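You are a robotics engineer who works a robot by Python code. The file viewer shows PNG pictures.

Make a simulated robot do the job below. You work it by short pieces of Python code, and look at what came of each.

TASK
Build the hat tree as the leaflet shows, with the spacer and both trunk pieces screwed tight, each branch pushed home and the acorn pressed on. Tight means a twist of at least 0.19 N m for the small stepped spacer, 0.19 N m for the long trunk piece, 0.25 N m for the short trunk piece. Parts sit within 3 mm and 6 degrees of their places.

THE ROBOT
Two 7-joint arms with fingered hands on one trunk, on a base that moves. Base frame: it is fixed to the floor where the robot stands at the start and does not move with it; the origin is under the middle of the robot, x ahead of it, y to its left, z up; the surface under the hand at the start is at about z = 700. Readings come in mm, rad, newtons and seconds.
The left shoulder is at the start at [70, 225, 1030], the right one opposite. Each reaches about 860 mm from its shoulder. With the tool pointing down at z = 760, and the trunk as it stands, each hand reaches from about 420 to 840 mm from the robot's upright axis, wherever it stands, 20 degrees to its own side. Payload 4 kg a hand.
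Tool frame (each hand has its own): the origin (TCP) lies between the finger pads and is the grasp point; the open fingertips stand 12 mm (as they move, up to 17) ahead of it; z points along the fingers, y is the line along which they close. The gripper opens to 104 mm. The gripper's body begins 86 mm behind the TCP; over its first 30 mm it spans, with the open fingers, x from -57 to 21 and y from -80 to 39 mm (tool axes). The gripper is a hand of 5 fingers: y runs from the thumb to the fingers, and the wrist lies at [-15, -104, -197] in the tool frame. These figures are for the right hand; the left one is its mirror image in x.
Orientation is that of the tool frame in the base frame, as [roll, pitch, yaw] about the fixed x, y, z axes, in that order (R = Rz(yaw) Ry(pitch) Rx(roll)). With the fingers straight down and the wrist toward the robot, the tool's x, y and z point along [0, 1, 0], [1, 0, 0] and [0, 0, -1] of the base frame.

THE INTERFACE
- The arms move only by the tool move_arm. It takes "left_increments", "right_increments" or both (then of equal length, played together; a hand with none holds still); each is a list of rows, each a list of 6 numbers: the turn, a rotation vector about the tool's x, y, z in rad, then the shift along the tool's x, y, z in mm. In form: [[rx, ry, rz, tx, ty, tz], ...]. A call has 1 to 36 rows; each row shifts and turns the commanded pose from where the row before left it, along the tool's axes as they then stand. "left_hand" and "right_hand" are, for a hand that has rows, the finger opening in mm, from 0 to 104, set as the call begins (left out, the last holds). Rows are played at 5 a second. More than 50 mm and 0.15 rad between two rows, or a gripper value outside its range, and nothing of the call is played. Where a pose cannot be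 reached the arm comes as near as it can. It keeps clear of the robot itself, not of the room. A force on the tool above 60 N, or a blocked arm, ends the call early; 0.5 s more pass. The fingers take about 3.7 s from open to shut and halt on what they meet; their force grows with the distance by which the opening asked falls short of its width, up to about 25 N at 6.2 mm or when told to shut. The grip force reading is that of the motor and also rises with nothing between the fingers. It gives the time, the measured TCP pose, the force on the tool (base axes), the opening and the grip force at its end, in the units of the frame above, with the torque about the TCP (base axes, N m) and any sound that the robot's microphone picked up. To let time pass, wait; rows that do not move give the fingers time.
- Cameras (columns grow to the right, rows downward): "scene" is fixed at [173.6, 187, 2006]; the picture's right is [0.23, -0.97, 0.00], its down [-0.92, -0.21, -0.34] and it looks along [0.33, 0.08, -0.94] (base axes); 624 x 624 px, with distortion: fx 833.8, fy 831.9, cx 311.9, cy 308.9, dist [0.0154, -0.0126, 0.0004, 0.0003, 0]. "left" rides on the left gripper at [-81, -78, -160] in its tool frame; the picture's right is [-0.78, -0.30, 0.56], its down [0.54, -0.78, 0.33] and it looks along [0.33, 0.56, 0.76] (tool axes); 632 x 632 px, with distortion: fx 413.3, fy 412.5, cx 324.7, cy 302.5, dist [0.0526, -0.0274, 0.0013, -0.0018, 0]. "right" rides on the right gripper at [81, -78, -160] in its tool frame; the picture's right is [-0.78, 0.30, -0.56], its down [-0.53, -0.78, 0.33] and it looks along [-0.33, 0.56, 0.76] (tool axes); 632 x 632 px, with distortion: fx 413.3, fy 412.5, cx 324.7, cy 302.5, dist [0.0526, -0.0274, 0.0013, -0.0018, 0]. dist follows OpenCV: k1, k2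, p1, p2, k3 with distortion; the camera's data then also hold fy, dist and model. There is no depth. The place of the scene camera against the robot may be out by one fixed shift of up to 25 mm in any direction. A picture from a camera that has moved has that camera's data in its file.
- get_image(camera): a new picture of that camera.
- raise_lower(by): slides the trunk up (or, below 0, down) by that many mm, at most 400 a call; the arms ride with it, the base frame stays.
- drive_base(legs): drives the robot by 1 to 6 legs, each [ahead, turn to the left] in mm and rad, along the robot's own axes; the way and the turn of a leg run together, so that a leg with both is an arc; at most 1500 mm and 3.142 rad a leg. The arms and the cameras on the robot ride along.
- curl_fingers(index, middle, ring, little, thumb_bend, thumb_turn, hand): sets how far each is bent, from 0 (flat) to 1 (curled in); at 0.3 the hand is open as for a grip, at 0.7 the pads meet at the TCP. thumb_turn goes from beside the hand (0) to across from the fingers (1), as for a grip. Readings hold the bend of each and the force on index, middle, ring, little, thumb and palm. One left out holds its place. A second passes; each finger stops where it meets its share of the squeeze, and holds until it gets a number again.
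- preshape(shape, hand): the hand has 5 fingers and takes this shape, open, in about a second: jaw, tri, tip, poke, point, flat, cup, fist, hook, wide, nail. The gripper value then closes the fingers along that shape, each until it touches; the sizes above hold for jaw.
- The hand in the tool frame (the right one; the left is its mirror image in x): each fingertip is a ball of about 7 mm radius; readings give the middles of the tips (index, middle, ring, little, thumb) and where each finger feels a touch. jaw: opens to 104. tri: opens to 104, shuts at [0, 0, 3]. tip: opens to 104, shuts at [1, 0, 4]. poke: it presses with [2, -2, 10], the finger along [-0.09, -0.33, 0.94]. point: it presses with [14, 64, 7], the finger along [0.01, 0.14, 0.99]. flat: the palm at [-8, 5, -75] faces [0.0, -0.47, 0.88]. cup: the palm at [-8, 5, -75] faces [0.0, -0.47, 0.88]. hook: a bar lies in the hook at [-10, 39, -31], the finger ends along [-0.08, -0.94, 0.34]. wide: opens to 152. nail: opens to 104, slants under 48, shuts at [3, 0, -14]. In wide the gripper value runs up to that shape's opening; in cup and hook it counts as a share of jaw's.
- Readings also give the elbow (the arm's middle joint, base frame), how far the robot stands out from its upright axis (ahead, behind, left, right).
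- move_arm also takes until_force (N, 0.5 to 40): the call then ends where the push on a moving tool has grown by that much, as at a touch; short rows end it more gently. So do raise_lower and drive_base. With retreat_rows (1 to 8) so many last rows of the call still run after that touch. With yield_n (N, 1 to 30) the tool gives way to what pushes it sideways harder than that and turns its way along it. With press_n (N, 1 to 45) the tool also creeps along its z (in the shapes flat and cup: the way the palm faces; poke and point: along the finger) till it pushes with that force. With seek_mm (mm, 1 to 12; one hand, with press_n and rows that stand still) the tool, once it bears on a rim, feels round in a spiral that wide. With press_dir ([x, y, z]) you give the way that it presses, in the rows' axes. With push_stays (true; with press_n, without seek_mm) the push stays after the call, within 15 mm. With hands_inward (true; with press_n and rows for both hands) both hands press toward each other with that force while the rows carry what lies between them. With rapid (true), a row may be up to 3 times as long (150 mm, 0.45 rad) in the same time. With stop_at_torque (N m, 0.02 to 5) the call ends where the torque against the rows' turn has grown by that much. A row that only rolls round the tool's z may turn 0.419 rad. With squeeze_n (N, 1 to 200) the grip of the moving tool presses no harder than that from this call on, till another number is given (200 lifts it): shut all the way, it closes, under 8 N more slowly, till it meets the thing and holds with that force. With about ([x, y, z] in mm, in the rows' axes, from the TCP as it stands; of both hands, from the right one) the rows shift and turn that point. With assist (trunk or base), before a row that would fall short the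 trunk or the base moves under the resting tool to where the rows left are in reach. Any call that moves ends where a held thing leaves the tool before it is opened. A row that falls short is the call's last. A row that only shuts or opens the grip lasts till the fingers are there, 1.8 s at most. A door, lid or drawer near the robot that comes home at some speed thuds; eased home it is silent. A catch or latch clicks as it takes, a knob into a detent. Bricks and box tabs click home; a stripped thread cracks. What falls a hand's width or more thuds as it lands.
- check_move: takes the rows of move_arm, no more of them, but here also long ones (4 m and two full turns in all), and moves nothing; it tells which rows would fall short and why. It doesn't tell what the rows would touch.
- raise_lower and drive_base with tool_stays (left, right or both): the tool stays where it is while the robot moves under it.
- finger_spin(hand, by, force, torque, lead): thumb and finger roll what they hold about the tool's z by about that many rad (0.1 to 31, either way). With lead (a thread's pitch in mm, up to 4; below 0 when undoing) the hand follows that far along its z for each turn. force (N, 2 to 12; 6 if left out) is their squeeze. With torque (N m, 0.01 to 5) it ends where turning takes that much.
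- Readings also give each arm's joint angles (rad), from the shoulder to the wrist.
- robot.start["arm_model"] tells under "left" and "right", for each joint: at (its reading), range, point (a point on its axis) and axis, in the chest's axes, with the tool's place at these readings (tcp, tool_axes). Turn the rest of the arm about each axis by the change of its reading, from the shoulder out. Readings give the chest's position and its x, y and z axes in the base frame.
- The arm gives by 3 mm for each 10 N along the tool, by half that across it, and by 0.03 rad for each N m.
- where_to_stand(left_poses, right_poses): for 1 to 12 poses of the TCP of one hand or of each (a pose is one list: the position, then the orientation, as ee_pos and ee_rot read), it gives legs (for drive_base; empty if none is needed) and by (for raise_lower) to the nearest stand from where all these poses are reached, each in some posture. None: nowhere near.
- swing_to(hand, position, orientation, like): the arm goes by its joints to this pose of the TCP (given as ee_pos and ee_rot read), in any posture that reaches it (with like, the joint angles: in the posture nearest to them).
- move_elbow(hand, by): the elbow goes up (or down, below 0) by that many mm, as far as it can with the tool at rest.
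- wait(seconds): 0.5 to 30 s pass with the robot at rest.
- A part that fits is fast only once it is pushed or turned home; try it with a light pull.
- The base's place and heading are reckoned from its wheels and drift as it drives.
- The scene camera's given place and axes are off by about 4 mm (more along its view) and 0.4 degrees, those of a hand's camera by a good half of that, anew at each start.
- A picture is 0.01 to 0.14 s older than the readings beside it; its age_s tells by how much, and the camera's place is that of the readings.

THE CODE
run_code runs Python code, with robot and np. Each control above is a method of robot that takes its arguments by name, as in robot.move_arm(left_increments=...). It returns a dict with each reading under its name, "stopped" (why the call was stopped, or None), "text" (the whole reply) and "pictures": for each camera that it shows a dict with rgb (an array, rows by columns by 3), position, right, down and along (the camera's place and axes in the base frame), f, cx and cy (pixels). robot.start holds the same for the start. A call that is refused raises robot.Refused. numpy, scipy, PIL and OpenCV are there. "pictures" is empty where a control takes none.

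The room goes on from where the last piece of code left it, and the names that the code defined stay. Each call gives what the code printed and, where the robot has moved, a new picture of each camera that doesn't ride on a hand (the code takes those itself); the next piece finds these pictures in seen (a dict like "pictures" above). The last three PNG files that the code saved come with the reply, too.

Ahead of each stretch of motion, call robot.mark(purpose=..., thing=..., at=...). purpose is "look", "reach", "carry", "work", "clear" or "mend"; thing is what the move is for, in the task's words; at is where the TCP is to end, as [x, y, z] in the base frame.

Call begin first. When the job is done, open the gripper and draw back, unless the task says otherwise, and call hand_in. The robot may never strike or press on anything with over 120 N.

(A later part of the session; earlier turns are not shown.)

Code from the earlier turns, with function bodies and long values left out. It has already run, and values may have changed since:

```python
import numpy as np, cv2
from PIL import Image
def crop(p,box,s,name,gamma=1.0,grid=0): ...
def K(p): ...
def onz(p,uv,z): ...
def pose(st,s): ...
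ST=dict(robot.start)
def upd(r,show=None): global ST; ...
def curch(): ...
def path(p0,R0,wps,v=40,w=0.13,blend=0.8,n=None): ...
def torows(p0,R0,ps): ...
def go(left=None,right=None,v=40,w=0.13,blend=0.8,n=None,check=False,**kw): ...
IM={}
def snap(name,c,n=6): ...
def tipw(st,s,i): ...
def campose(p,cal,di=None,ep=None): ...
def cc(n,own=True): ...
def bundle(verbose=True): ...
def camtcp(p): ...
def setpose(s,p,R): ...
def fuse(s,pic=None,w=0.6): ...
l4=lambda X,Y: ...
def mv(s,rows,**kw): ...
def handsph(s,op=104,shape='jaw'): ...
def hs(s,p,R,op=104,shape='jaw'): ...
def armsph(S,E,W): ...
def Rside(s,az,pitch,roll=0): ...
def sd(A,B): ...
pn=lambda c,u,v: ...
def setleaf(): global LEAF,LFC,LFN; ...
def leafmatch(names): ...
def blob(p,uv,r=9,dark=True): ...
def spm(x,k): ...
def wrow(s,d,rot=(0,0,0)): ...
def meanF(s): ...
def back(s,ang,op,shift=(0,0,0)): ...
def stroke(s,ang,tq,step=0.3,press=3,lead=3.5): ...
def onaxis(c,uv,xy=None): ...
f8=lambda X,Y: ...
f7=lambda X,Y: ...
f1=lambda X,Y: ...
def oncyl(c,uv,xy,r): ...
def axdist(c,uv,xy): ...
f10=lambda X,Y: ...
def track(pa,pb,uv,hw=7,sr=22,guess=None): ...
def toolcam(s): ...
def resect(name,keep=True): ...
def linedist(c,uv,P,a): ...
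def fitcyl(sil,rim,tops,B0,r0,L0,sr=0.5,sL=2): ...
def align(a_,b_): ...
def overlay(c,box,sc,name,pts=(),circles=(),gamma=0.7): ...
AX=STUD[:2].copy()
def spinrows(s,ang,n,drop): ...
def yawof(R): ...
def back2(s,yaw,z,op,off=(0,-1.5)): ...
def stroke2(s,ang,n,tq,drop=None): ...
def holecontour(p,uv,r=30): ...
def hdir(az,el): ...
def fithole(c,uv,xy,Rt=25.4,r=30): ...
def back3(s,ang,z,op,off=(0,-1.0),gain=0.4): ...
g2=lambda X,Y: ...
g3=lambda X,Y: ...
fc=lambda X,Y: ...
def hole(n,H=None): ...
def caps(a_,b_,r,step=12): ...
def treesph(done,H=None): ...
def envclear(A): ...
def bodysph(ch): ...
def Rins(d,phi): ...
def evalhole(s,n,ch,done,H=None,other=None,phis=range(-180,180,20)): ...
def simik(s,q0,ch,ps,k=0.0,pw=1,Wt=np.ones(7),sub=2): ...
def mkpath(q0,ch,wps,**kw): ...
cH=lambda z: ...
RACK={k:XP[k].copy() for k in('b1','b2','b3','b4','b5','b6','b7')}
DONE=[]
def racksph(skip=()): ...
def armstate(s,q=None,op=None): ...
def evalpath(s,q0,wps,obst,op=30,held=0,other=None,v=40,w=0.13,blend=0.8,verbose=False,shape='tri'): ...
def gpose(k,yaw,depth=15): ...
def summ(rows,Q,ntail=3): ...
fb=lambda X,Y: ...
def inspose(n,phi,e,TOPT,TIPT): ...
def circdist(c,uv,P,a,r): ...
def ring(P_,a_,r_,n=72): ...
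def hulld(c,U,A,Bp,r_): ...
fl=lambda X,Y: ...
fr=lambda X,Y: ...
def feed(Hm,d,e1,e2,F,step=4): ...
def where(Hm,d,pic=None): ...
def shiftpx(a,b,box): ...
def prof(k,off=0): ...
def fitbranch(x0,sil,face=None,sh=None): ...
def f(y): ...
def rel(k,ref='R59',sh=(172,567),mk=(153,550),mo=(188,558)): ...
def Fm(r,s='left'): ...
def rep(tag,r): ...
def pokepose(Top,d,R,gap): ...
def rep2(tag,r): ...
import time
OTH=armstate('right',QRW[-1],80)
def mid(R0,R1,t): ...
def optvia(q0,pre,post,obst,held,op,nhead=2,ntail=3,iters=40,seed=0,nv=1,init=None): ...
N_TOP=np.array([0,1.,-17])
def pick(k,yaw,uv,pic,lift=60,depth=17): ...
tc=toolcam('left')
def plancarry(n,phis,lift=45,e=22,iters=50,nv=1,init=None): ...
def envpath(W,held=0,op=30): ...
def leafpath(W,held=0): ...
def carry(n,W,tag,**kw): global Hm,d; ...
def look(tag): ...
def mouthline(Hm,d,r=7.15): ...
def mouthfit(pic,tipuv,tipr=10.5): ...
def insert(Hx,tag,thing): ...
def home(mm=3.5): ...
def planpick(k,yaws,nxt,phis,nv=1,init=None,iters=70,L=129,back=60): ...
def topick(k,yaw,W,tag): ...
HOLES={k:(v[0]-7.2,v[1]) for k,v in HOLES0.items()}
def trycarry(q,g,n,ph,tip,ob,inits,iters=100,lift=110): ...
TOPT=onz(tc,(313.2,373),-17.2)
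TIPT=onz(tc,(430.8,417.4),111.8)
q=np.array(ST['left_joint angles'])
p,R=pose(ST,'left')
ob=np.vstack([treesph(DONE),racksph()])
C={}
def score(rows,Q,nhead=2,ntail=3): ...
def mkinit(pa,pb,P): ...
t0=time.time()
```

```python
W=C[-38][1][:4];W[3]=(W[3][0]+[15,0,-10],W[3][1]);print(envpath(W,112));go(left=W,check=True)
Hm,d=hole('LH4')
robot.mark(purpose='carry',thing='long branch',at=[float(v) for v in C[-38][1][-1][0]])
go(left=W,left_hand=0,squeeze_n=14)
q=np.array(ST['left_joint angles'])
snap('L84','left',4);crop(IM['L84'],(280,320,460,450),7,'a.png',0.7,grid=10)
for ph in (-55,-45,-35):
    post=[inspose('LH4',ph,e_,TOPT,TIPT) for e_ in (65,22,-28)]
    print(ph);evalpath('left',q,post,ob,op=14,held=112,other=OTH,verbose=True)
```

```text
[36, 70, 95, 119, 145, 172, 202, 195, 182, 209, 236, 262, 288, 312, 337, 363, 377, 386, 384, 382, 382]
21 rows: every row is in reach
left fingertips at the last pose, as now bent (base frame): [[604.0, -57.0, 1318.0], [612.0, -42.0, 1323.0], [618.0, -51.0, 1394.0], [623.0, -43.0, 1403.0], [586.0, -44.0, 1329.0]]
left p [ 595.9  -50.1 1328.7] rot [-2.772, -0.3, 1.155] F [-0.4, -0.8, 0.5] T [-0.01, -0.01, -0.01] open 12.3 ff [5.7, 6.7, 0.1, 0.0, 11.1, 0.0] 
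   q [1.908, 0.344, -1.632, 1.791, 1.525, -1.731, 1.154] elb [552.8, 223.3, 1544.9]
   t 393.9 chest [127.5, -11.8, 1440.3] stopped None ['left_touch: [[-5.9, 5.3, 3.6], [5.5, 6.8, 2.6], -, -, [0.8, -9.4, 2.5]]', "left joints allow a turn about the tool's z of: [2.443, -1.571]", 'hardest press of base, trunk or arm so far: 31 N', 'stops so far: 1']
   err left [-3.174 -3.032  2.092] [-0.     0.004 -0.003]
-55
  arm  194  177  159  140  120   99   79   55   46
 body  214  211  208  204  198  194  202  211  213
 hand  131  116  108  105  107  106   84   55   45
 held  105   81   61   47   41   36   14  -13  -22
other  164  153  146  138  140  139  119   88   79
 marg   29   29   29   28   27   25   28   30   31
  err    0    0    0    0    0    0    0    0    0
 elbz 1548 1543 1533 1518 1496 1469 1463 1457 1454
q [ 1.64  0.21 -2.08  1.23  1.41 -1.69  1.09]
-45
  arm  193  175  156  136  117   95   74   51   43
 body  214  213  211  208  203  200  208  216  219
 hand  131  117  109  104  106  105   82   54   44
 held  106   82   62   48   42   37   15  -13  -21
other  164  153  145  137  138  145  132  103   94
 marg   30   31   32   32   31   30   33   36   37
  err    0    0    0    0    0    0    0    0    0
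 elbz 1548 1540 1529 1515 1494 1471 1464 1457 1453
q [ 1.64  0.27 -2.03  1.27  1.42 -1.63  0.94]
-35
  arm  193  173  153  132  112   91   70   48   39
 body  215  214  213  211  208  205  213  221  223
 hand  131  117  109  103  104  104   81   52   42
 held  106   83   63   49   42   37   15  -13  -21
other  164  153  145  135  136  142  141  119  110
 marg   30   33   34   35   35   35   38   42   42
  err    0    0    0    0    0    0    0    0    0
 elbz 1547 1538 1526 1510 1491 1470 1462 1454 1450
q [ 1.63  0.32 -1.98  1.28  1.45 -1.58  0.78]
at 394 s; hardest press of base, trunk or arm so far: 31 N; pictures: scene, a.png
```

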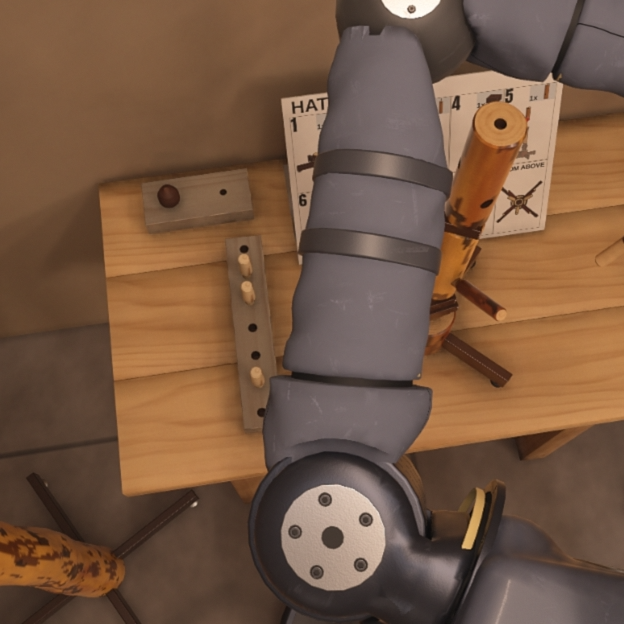

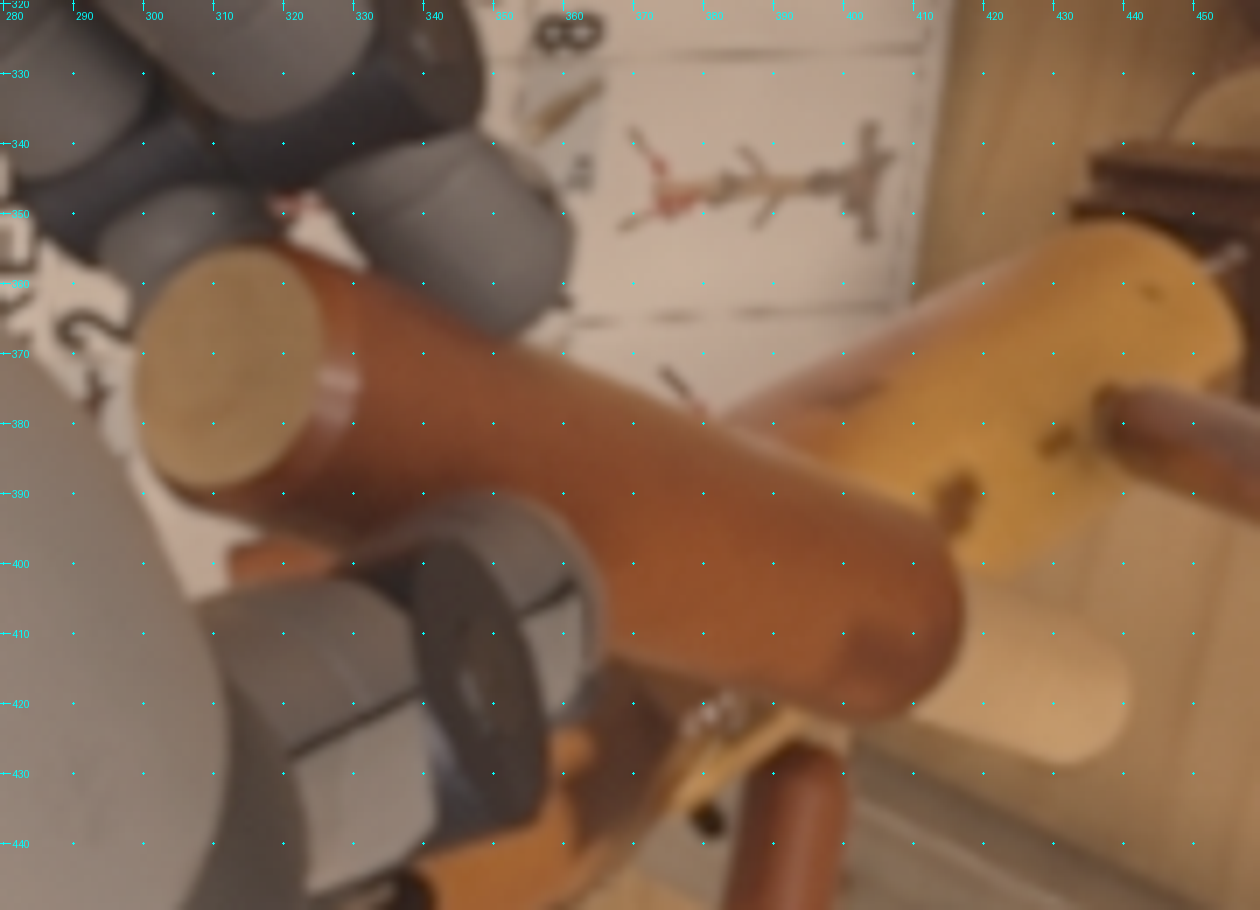

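```python
TOPT=onz(tc,(312.3,372),-17.2);TIPT=onz(tc,(431.3,418.8),111.8);print(TOPT,TIPT)
W=[inspose('LH4',-48,e_,TOPT,TIPT) for e_ in (65,22)]
carry('LH4',W,'85')
Hx=mouthfit('L85',np.array([431.3,418.8]));print(Hx-Hm)
q=np.array(ST['left_joint angles']);evalpath('left',q,[inspose('LH4',-48,-30,TOPT,TIPT)],ob,op=14,held=112,other=OTH,verbose=True,v=12)
a=crop(robot.start['pictures']['scene'],(500,180,624,320),4,'c.png',0.8);b=crop(seen['scene'],(500,180,624,320),4,'c.png',0.8)
im=Image.new('RGB',(2*a.width,a.height));im.paste(a,(0,0));im.paste(b,(a.width,0));im.save('c.png')
```

```text
[  1.449   0.909 -17.2  ] [ -1.642  -5.668 111.8  ]
left p [ 732.6   31.5 1175.2] rot [-2.546, -0.609, 1.366] F [-0.2, -0.2, 0.3] T [0.01, 0.02, 0.04] open 12.3 ff [5.8, 6.7, 0.1, 0.0, 11.2, 0.1] 
   q [1.62, 0.173, -1.939, 1.072, 1.361, -1.721, 0.871] elb [572.4, 163.1, 1450.9]
   t 395.9 chest [127.7, -12.0, 1440.5] stopped None ['left_touch: [[-6.5, 5.8, 3.4], [6.3, 6.3, 3.4], -, -, [0.3, -8.8, 1.8]]', "left joints allow a turn about the tool's z of: [1.396, -1.047]", 'hardest press of base, trunk or arm so far: 31 N', 'stops so far: 1']
   err left [ 5.066  1.743 -2.497] [-0.002 -0.008  0.002]
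lf {'L85': 49}
L85 49 [-0.4 -0.8  1.2  0.8  0.7  2. ]
e 21.4 lat [ 6.3  1.1 -3.9] Fax 0.2 Flat [-0.3 -0.1  0.2]
shift px [0.4 0.4] res 0.48 n 353 => az -48.5 z 1089.7 tip edge r None
mouth in tool [ -1.8 -13.2 133.6] e 22.2 lat(tool) [-0.4  6.4  0.3] angle 0.4
[ 0.665  0.711 -1.286]
  arm   62   56   50   44   39   37
 body  210  212  214  216  218  219
 hand   80   72   63   54   45   43
 held   14    5   -3  -12  -20  -22
other  121  113  105   98   90   88
 marg   29   29   30   31   32   32
  err    0    0    0    0    0    0
 elbz 1449 1449 1447 1446 1445 1444
q [ 1.61  0.28 -1.99  1.28  1.36 -1.68  1.  ]
at 396 s; hardest press of base, trunk or arm so far: 31 N; pictures: scene, a.png, b.png, c.png
```

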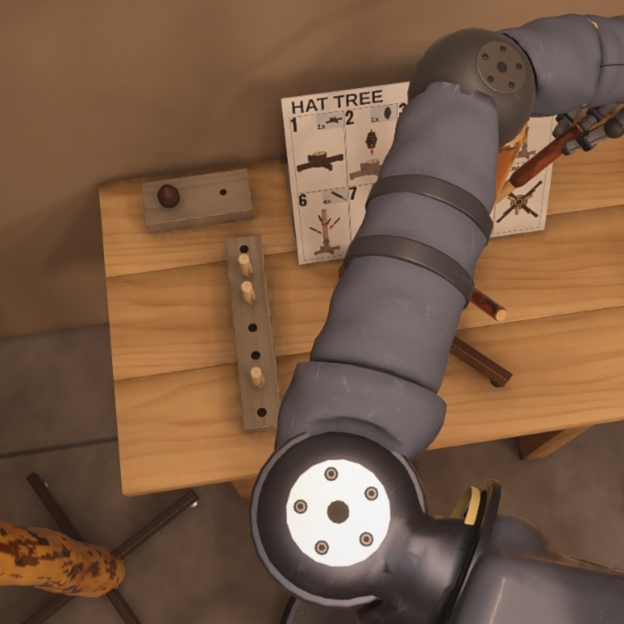

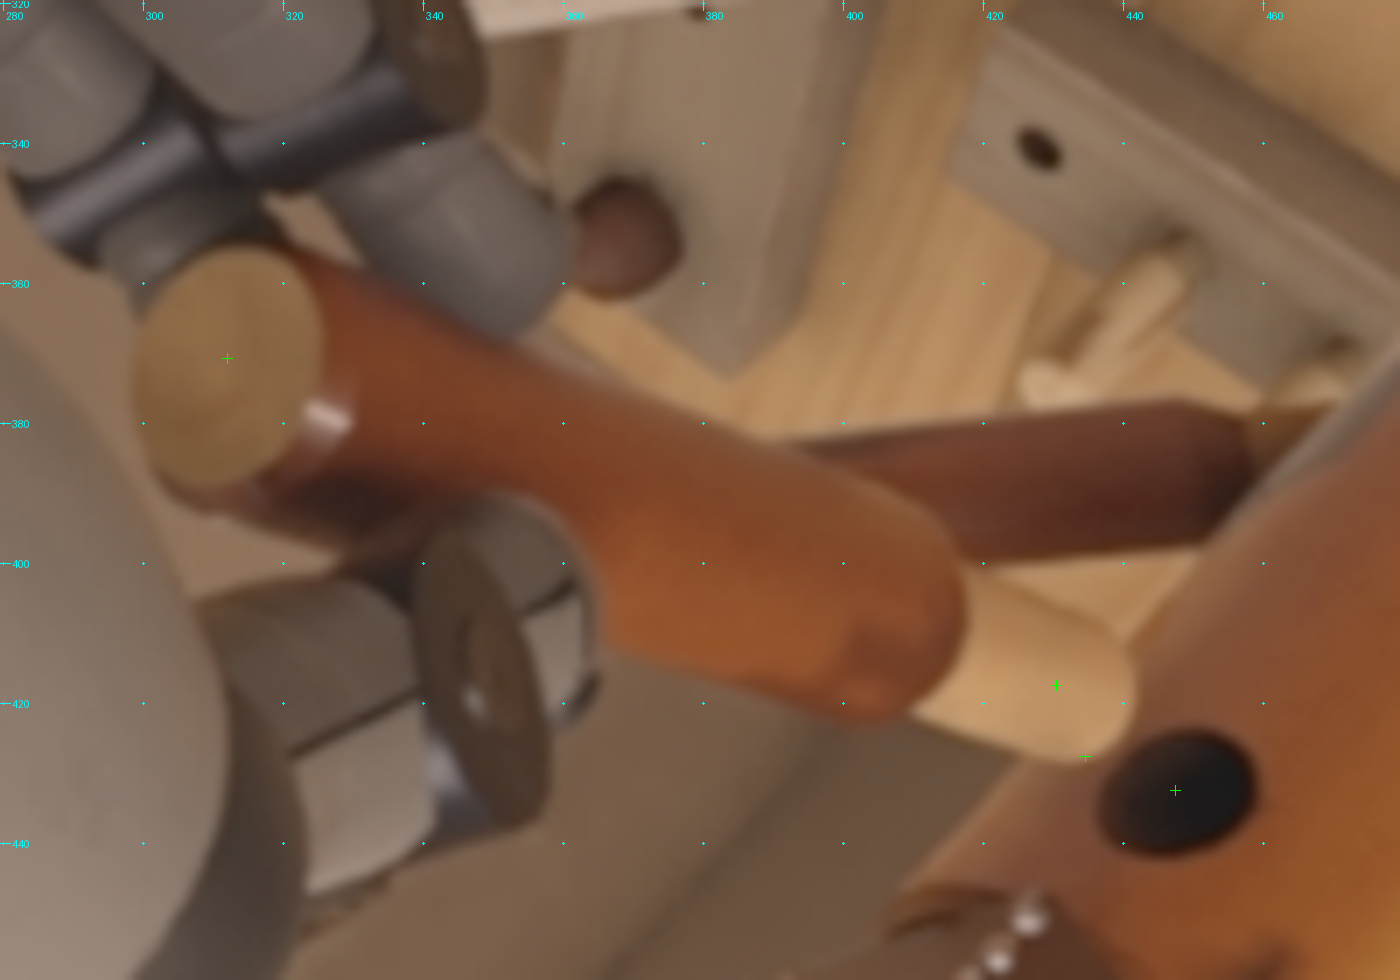

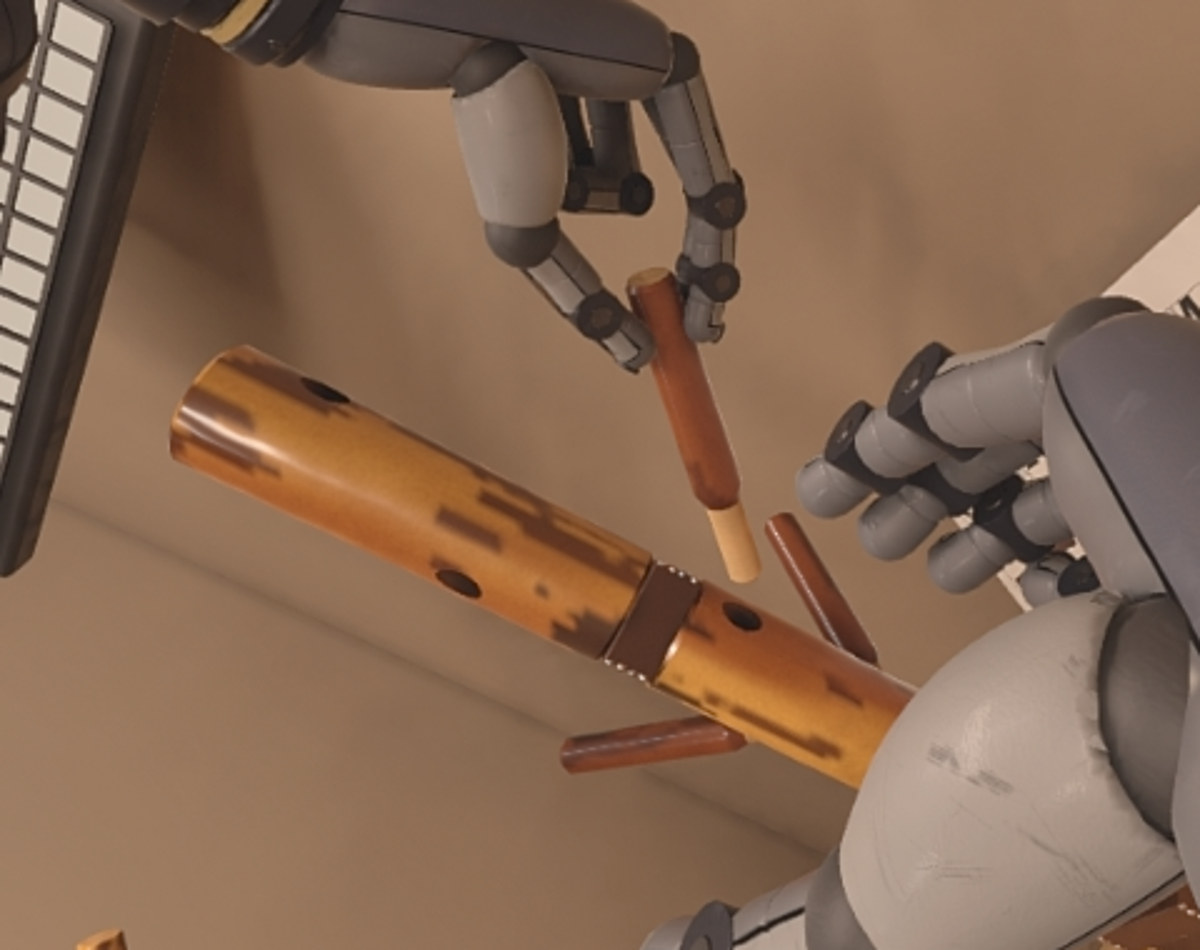

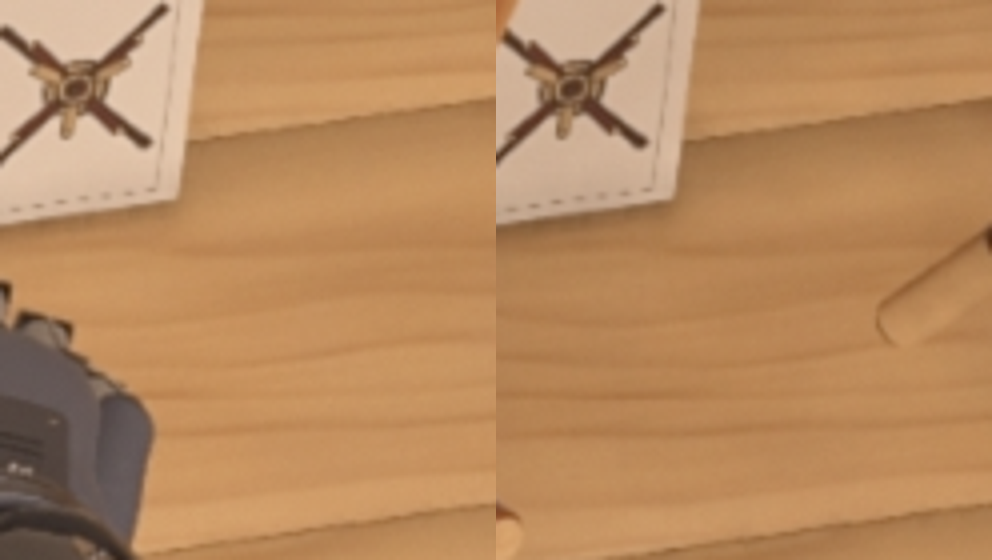

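```python
TIPT=onz(tc,(432,418.7),111.8)
def near(Hx,e,tag,tipuv,thing):
    p,R=pose(ST,'left');a_=R@(TOPT-TIPT);a_/=np.linalg.norm(a_);Rg=align(a_,d)@R
    robot.mark(purpose='work',thing=thing,at=[float(v) for v in Hx-d*24-Rg@TIPT])
    upd(robot.move_arm(left_increments=torows(p,R,path(p,R,[(Hx+d*e-Rg@TIPT,Rg)],v=8,w=0.04))))
    look(tag);return mouthfit('L'+tag,np.array(tipuv))
Hx=near(Hx,13,'86',(432,418.7),'long branch')
p,R=pose(ST,'left');lat=np.linalg.norm(np.cross(p+R@TIPT-Hx,d));print(lat)
if lat<3:
    r=insert(Hx,'87','long branch')
    if where(Hm,d,IM['L87'])<-21: home(3);snap('L88','left',4);where(Hm,d,IM['L88'])
```

```text
lf {'L86': 49}
L86 49 [ 0.   0.4  1.3  2.2 -0.6  1.3]
e 12.3 lat [-1.1 -1.5 -0.4] Fax -1.0 Flat [-0.1  0.7  0.6]
shift px [-0.2  0. ] res 0.45 n 204 => az -47.3 z 1089.6 tip edge r 10.9
mouth in tool [ -2.   -4.5 124.9] e 13.0 lat(tool) [-0.5 -2.  -0.1] angle 0.3
1.9464181723139864
left p [ 703.2   58.7 1148.6] rot [-2.539, -0.619, 1.361] F [-0.6, -0.1, 0.1] T [0.02, 0.02, 0.0] open 13.4 ff [5.1, 5.5, 0.1, 0.0, 8.7, 0.0] 
   q [1.593, 0.278, -1.95, 1.267, 1.328, -1.716, 0.983] elb [569.9, 199.7, 1439.4]
   t 399.7 chest [127.6, -12.0, 1440.5] stopped stopped in row 12 (left hand): the force on the tool changed by as much as was asked; the commanded pose now lies on the row's line, as far along as the tool got ['left_touch: [[-6.0, 6.1, 2.5], [6.0, 6.7, 2.7], -, -, [0.7, -9.9, 3.4]]', "left joints allow a turn about the tool's z of: [1.745, -1.047]", 'hardest press of base, trunk or arm so far: 31 N', 'stops so far: 1', "stopped in row 12 (left hand): the force on the tool changed by as much as was asked; the commanded pose now lies on the row's line, as far along as the tool got"]
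lf {'L87': 43}
L87 43 [-0.4 -0.5  0.4  0.4  0.3  0.8]
e -24.8 lat [0.4 1.8 1.2] Fax -0.2 Flat [-0.5 -0.2  0.2]
e -24.7 lat [0.4 1.6 1. ] Fax -0.2 Flat [-0.5 -0.2  0.2]
F (4.7, array([ 0.1,  0. , -0. ])) moved -1.6 [7.3, 9.1, 0.1, 0.0, 12.8, 0.0] []
e -24.7 lat [0.5 0.5 0.1] Fax 4.8 Flat [ 0.4 -0.3 -0.6]
at 401 s; hardest press of base, trunk or arm so far: 31 N; pictures: scene, a.png, b.png
```

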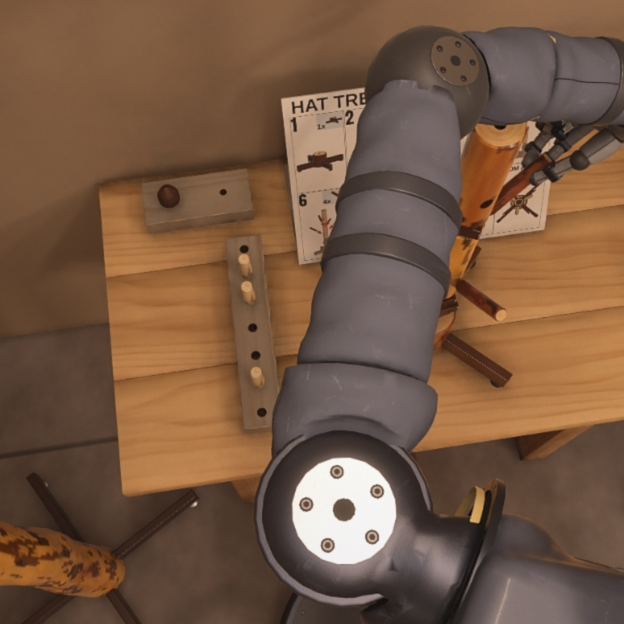

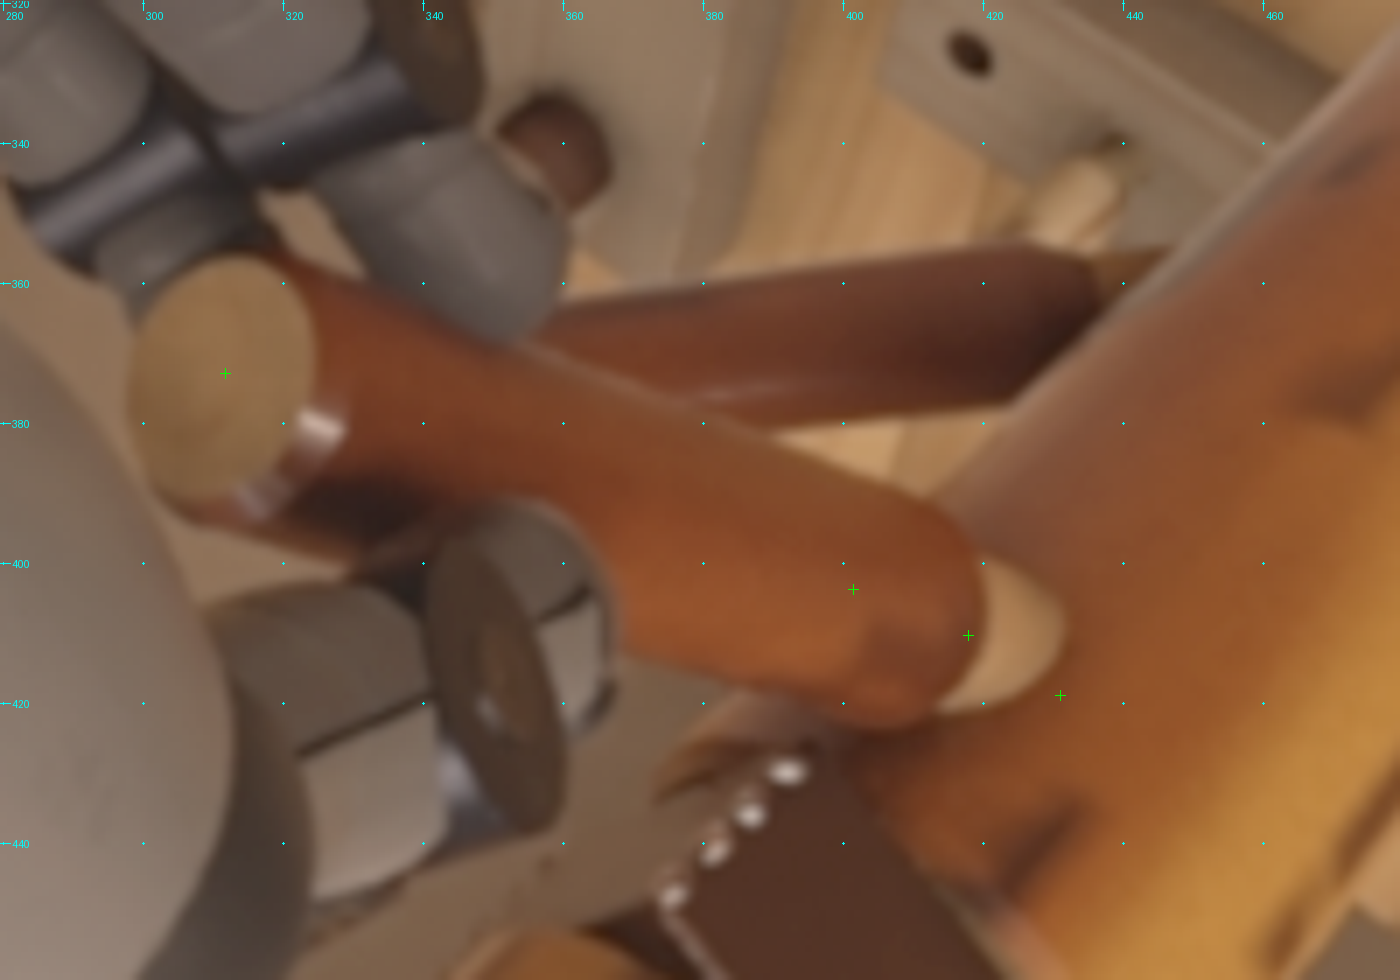

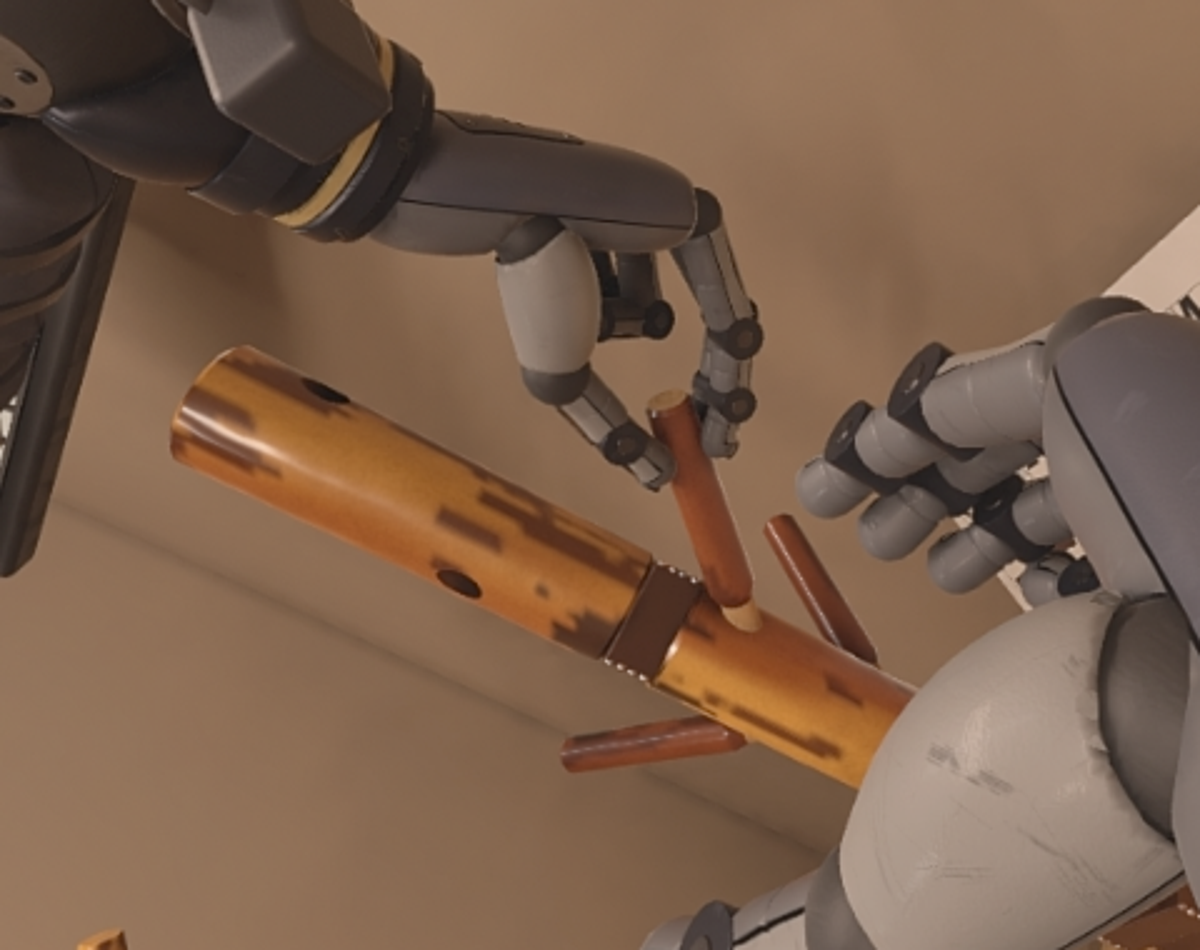

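```python
DONE.append('LH4');ch=curch()
cR=resect('R87')
for n,uv in (('SH1',(182.5,333)),('SH2',(130,256))):
    try: fithole(cR,uv,AX,r=16);print(HOLES[n])
    except Exception as ex: print(ex)
for n in ('SH1','SH2','SH3'): print(n,evalhole('left',n,ch,DONE,other=OTH)[:10])
p,R=pose(ST,'left')
ini=mkinit(p+d*60,gpose('b6',0,17)[0]+[0,0,75],[(620,-30,1300),(470,130,1220),(460,290,1020)])
C=planpick('b6',(-120,-95),'SH1',(),nv=3,init=ini,iters=150,L=89)
```

```text
lf {'R87': 7}
R87 7 [-0.1 -0.   1.   1.2 -1.2  0.4]
az -147.4 el 38.8 z 1197.4 r 7.07 rms 0.14
(np.float64(-148.73631355175598), 1196.4)
az -22.2 el 37.2 z 1276.5 r 7.51 rms 0.20
(np.float64(-28.736313551755995), 1276.4)
SH1 [(47, 60, 140, 0, 63), (42, 40, 120, 0, 64), (40, 80, 150, 0, 61), (38, 20, 110, 0, 62), (36, 0, 100, 0, 59), (29, -180, 20, 0, 29), (26, 100, 150, 0, 57), (26, -20, 90, 0, 54), (19, 160, 20, 0, 37), (19, 120, 160, 0, 51)]
SH2 [(46, -20, 130, 0, 54), (45, 20, 120, 0, 62), (45, 0, 120, 0, 59), (35, -40, 140, 0, 47), (14, 40, 130, 0, 64), (12, -60, 150, 0, 40)]
SH3 [(52, 80, 10, 0, 61), (48, 100, 0, 0, 57), (47, 60, 30, 0, 63), (47, -60, 120, 1, 40), (42, 120, 0, 0, 51), (41, 40, 40, 0, 64), (41, -40, 90, 0, 47), (41, -120, 100, 1, 20), (38, 140, 0, 0, 44), (38, -180, 10, 0, 29)]
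b6 -120 44.2 n28 arm45 body191 hand7 held7 oth99 marg22 err0 j6[-1.79 -0.91] dq0.28 [8, 21, 26, 44, 72, 74, 76, 68, 54, 49, 55, 69, 83, 83, 82, 90, 103, 85, 77, 83, 90, 93, 106, 128, 151, 125, 107, 102]
   down [ 148.  216.   93.   93.  999.   41.    0. 1247.] [ 0.47  0.91 -1.48  0.81  2.36 -1.01 -2.59]
b6 -95 43.4 n28 arm45 body196 hand7 held7 oth99 marg20 err0 j6[-1.75 -0.70] dq0.24 [8, 21, 25, 44, 58, 58, 64, 70, 58, 50, 55, 68, 69, 70, 80, 96, 83, 75, 72, 80, 92, 106, 121, 141, 166, 139, 117, 110]
   down [ 168.  216.   91.   91.  999.   36.    0. 1250.] [ 0.27  0.98 -1.26  0.91  2.5  -0.84 -2.4 ]
at 401 s; hardest press of base, trunk or arm so far: 31 N; pictures: none, as the robot has not moved
```

```python
tipS=N_TOP+[0,0,89];ob=np.vstack([treesph(DONE),racksph(['b6'])])
for yaw in (-120,-95):
    g=gpose('b6',yaw,17);qg=evalpath('left',C[yaw][3][-1],[g],ob)[1][-1]
    for ph in (-20,10,40):
        A=trycarry(qg,g,'SH1',ph,tipS,ob,[[[-60,0,40,0,0,0]]],iters=50,lift=80);print(yaw,ph,round(A[0],1),summ(A[2],A[3],4),A[3][-1].round(2),A[2][-1].round(),[w_[0].round().tolist() for w_ in A[1][1:2]])
```

```text
-120 -20 29.2 n21 arm83 body146 hand11 held32 oth201 marg10 err0 j6[-1.75 -0.99] dq0.21 [ 1.5   0.88 -1.52  2.3   1.23 -1.55 -0.71] [ 118.  203.   11.  -25.  201.   21.    0. 1426.] [[560.0, 324.0, 1150.0]]
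-120 10 26.1 n19 arm65 body188 hand10 held42 oth196 marg14 err0 j6[-1.87 -0.91] dq0.23 [ 1.66  0.7  -1.7   2.14  1.48 -1.68 -1.09] [ 107.  246.   10.  -25.  197.   33.    0. 1463.] [[476.0, 196.0, 1049.0]]
-120 40 29.0 n19 arm66 body181 hand13 held50 oth204 marg6 err0 j6[-1.94 -0.93] dq0.23 [ 1.83  0.48 -1.96  2.01  1.67 -1.74 -1.45] [ 112.  231.   14.  -25.  204.   27.    0. 1511.] [[457.0, 174.0, 1099.0]]
-95 -20 29.5 n21 arm101 body146 hand11 held32 oth201 marg10 err0 j6[-1.84 -0.79] dq0.20 [ 1.44  0.87 -1.45  2.3   1.22 -1.6  -0.73] [ 117.  203.   11.  -25.  201.   21.    0. 1413.] [[557.0, 332.0, 1161.0]]
-95 10 29.1 n19 arm65 body188 hand10 held41 oth196 marg6 err0 j6[-1.94 -0.77] dq0.20 [ 1.62  0.71 -1.65  2.14  1.46 -1.71 -1.1 ] [ 105.  246.   10.  -25.  197.   29.    0. 1451.] [[473.0, 241.0, 1065.0]]
-95 40 32.7 n20 arm78 body208 hand13 held33 oth204 marg1 err0 j6[-1.99 -0.73] dq0.23 [ 1.83  0.49 -1.96  2.01  1.67 -1.74 -1.45] [ 112.  231.   14.  -25.  204.   26.    0. 1509.] [[475.0, 233.0, 1115.0]]
at 401 s; hardest press of base, trunk or arm so far: 31 N; pictures: none, as the robot has not moved
```

```python
W=C[-120][1];evalpath('left',np.array(ST['left_joint angles']),W,ob,op=38,other=OTH,verbose=True);print([w_[0].round().tolist() for w_ in W]);go(left=W,check=True)
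topick('b6',-120,W,'89')
```

```text
arm   45   69   86  101  118  135  151  159  162  165  149  137  131  130  134  142  130  120  117  119  124  128  134  133  141  147  180  183
 body  217  211  212  215  218  220  221  227  235  243  220  200  191  194  210  234  245  253  252  253  254  255  256  255  253  247  239  234
 hand    7   21   26   44   71   74   76   67   54   49   55   69   82   82   81   90  103   85   77   82   90   93  106  127  150  124  106  101
 held    7   21   26   44   71   74   76   67   54   49   55   69   82   82   81   90  103   85   77   82   90   93  106  127  150  124  106  101
other   99  127  142  134  136  147  166  190  216  243  269  298  323  326  326  326  326  326  326  326  326  326  326  326  326  326  326  326
 marg   29   26   24   22   22   22   22   26   31   34   36   35   28   24   24   26   31   39   50   63   64   62   62   57   51   45   42   45
  err    0    0    0    0    0    0    0    0    0    0    0    0    0    0    0    0    0    0    0    0    0    0    0    0    0    0    0    0
 elbz 1444 1454 1468 1484 1498 1511 1522 1529 1528 1524 1516 1506 1493 1474 1457 1445 1438 1435 1434 1432 1426 1418 1405 1387 1365 1337 1303 1288
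q [ 0.58  1.05 -1.64  1.04  2.41 -0.94 -2.52]
[[735.0, 23.0, 1187.0], [573.0, 3.0, 1301.0], [455.0, 167.0, 1323.0], [476.0, 332.0, 1083.0], [486.0, 353.0, 860.0], [486.0, 353.0, 823.0]]
28 rows: every row is in reach
left fingertips at the last pose, as now bent (base frame): [[471.0, 354.0, 820.0], [485.0, 343.0, 820.0], [508.0, 349.0, 887.0], [519.0, 344.0, 892.0], [489.0, 370.0, 820.0]]
[240, 233, 247, 273, 299, 326, 352, 368, 373, 366, 346, 326, 305, 279, 250, 221, 191, 161, 156, 194, 232, 261, 229, 190, 151, 113, 74, 61]
left p [483.2 353.5 821.5] rot [3.136, 0.0, -0.532] F [-0.2, 1.4, -0.4] T [-0.01, 0.03, 0.03] open 37.0 ff [0.0, 0.0, 0.0, 0.1, 0.0, 0.1] 
   q [0.613, 1.042, -1.703, 1.026, 2.452, -0.935, -2.552] elb [399.6, 439.3, 1287.0]
   t 409.1 chest [127.9, -12.2, 1440.9] stopped None ["left joints allow a turn about the tool's z of: [2.793, -6.283]", 'hardest press of base, trunk or arm so far: 31 N', 'stops so far: 1']
   err left [-2.586  0.354 -1.5  ] [-0.005  0.003 -0.008]
lf {'L89': 0}
at 409 s; hardest press of base, trunk or arm so far: 31 N; pictures: scene, a.png, b.png
```

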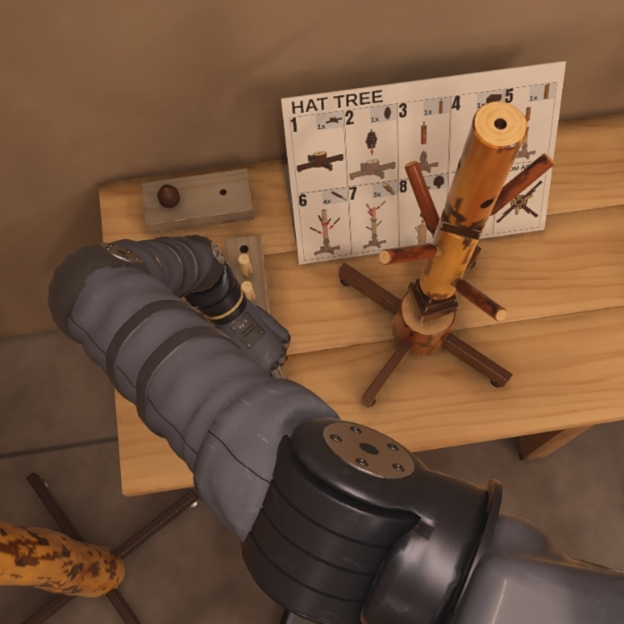

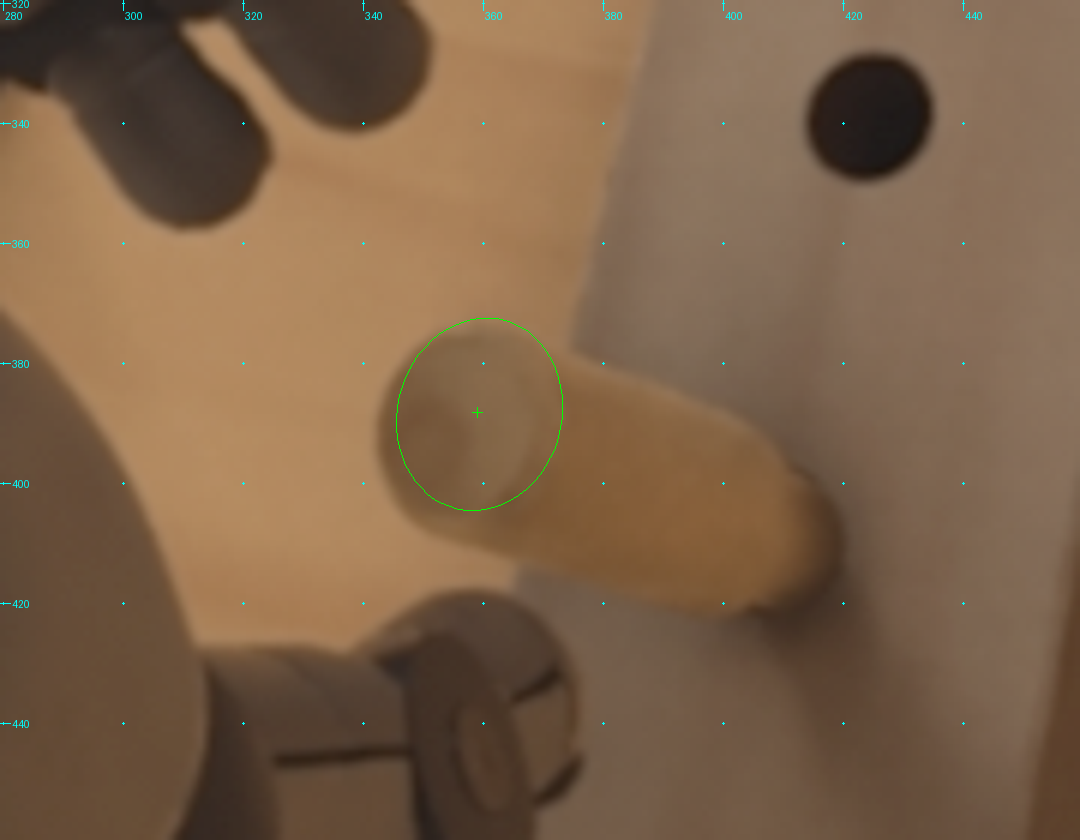

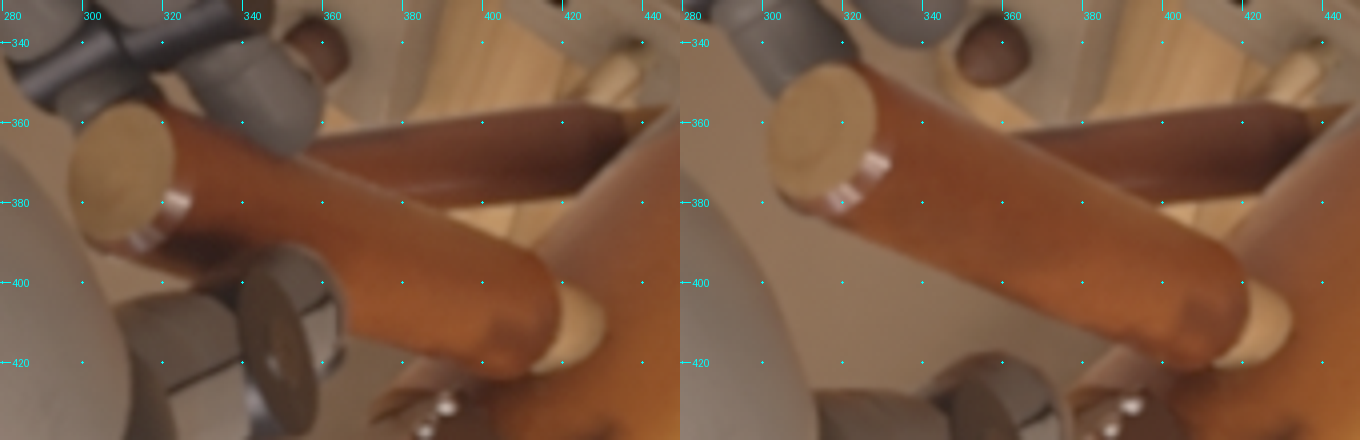

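```python
pick('b6',-120,(355.5,391),'L89',lift=60,depth=13)
```

```text
top [488.  352.2 802. ] [ 2.2 -1.   0. ]
in tool [ 1.5 -1.4 19.3]
left p [484.  354.  791.1] rot [3.138, 0.0, -0.532] F [0.8, 0.2, 0.1] T [-0.01, 0.03, -0.01] open 12.6 ff [4.0, 4.9, 0.1, 0.0, 7.4, 0.0] 
   q [0.499, 0.934, -1.545, 0.841, 2.391, -1.002, -2.594] elb [392.6, 420.0, 1255.4]
   t 411.8 chest [126.8, -13.5, 1440.2] stopped None ['left_mean force: [-0.01, -0.05, 0.12]', 'left_touch: [[-4.4, 7.4, 4.1], [6.3, 7.2, 3.9], -, -, [-0.4, -7.7, 2.1]]', 'right_mean force: [0.18, -0.03, 0.18]', "left joints allow a turn about the tool's z of: [1.396, -6.283]", 'hardest press of base, trunk or arm so far: 31 N', 'stops so far: 1']
[[-9.0, 10.9, 4.2], [8.9, 11.1, 4.2], [25.6, -6.4, -61.1], [36.4, -6.9, -67.2], [-0.3, -14.6, 2.2]]
left p [484.7 355.1 849.6] rot [3.138, 0.001, -0.53] F [0.3, 0.2, 0.1] T [-0.03, 0.04, 0.01] open 12.5 ff [3.9, 5.2, 0.0, 0.1, 7.7, 0.0] 
   q [0.552, 1.136, -1.541, 1.166, 2.307, -0.955, -2.44] elb [383.2, 466.1, 1305.6]
   t 413.3 chest [126.7, -13.4, 1440.2] stopped None ['left_touch: [[-5.5, 8.1, 4.7], [5.2, 7.0, 2.7], -, -, [0.1, -8.2, 3.2]]', "left joints allow a turn about the tool's z of: [2.618, -2.618]", 'hardest press of base, trunk or arm so far: 31 N', 'stops so far: 1']
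[[-9.0, 10.9, 4.2], [9.2, 10.9, 3.0], [24.9, -4.2, -66.3], [38.0, -5.8, -69.4], [-1.0, -14.2, 3.2]]
at 413 s; hardest press of base, trunk or arm so far: 31 N; pictures: scene, a.png
```

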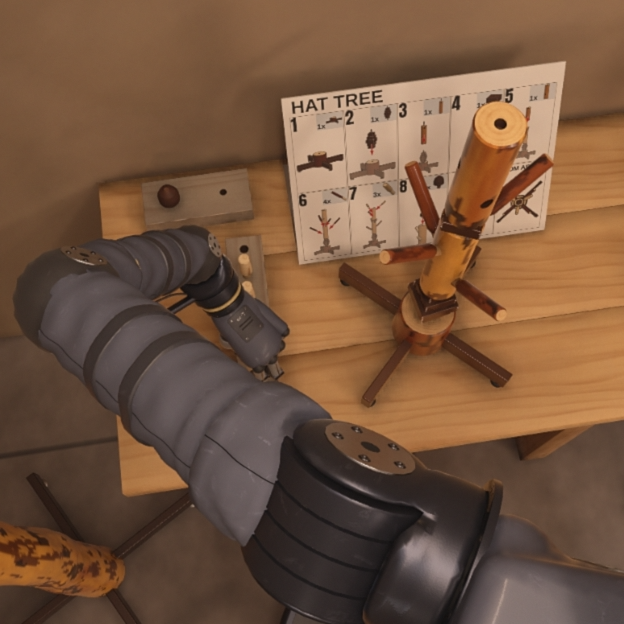

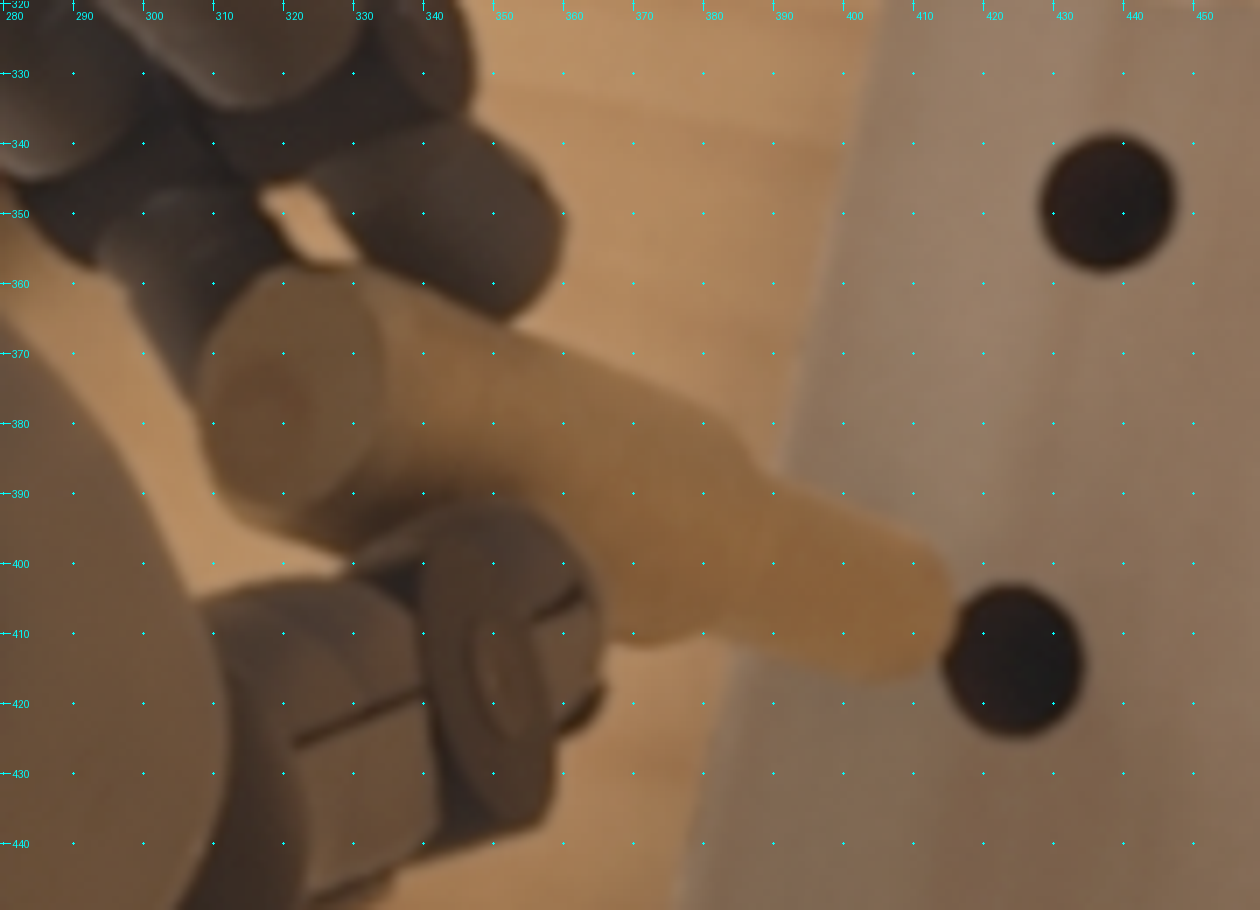

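```python
del RACK['b6']
TOPT=onz(tc,(321.2,375.3),-11.5);TIPT=onz(tc,(405.3,406.3),77.5);print(TOPT,TIPT)
HOLES['SH1']=(-148.0,1196.8)
p,R=pose(ST,'left');ini=mkinit(p+[0,0,30],inspose('SH1',10,62,TOPT,TIPT)[0],[(470,220,1100)])
C=plancarry('SH1',(0,20,40),lift=30,iters=70,init=ini)
```

```text
[  0.79    0.191 -11.5  ] [-0.01  -1.343 77.5  ]
0 21.2 n17 arm67 body176 hand44 held35 oth215 marg19 err0 j6[-1.82 -0.96] dq0.18 | in: [115. 199.   5.   5. 198.  27.] 0.0 [ 1.69  0.76 -1.72  2.18  1.45 -1.57 -0.96]
20 22.9 n17 arm70 body199 hand44 held42 oth212 marg15 err0 j6[-1.86 -0.91] dq0.22 | in: [114. 229.   6.   6. 199.  28.] 0.0 [ 1.82  0.62 -1.89  2.08  1.62 -1.61 -1.22]
40 26.0 n17 arm65 body198 hand51 held45 oth215 marg8 err0 j6[-1.92 -0.87] dq0.23 | in: [118. 224.  11.  11. 205.  23.] 0.0 [ 1.9   0.46 -2.04  1.99  1.73 -1.66 -1.47]
at 413 s; hardest press of base, trunk or arm so far: 31 N; pictures: none, as the robot has not moved
```

```python
W=C[20][1];print(envpath(W,78));assert min(envpath(W,78))>15
carry('SH1',W,'90',left_hand=0,squeeze_n=14)
Hx=mouthfit('L90',np.array([405.3,406.3]),11.5);print(Hx-Hm)
```

```text
[25, 58, 88, 117, 147, 178, 209, 240, 272, 304, 337, 367, 358, 359, 363, 349, 341]
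left p [ 557.9   70.6 1263.9] rot [-2.342, 0.252, -1.25] F [0.4, 0.0, 0.3] T [-0.01, 0.01, -0.01] open 12.3 ff [4.3, 5.6, 0.1, 0.0, 7.6, 0.0] 
   q [1.819, 0.564, -1.751, 2.14, 1.707, -1.714, -1.093] elb [547.8, 289.0, 1505.9]
   t 417.3 chest [127.6, -14.1, 1441.0] stopped None ['left_touch: [[-5.7, 6.8, 3.2], [7.1, 8.3, 3.6], -, -, [1.3, -7.9, 2.9]]', "left joints allow a turn about the tool's z of: [2.618, -1.047]", 'hardest press of base, trunk or arm so far: 31 N', 'stops so far: 1']
   err left [-0.075 -0.506  0.993] [ 0.    -0.003  0.005]
lf {'L90': 20}
L90 20 [ 0.   0.1  0.1  0.6 -1.6 -0.1]
e 22.2 lat [0.6 0.  0.6] Fax -0.1 Flat [ 0.4 -0.   0.3]
shift px [-1.2  0.8] res 0.19 n 200 => az -145.7 z 1196.3 tip edge r 12.3
mouth in tool [ 0.9 -0.5 99.2] e 21.7 lat(tool) [-1.1 -1.2 -0. ] angle 0.2
[-0.251 -1.153 -0.27 ]
at 417 s; hardest press of base, trunk or arm so far: 31 N; pictures: scene, a.png, b.png
```

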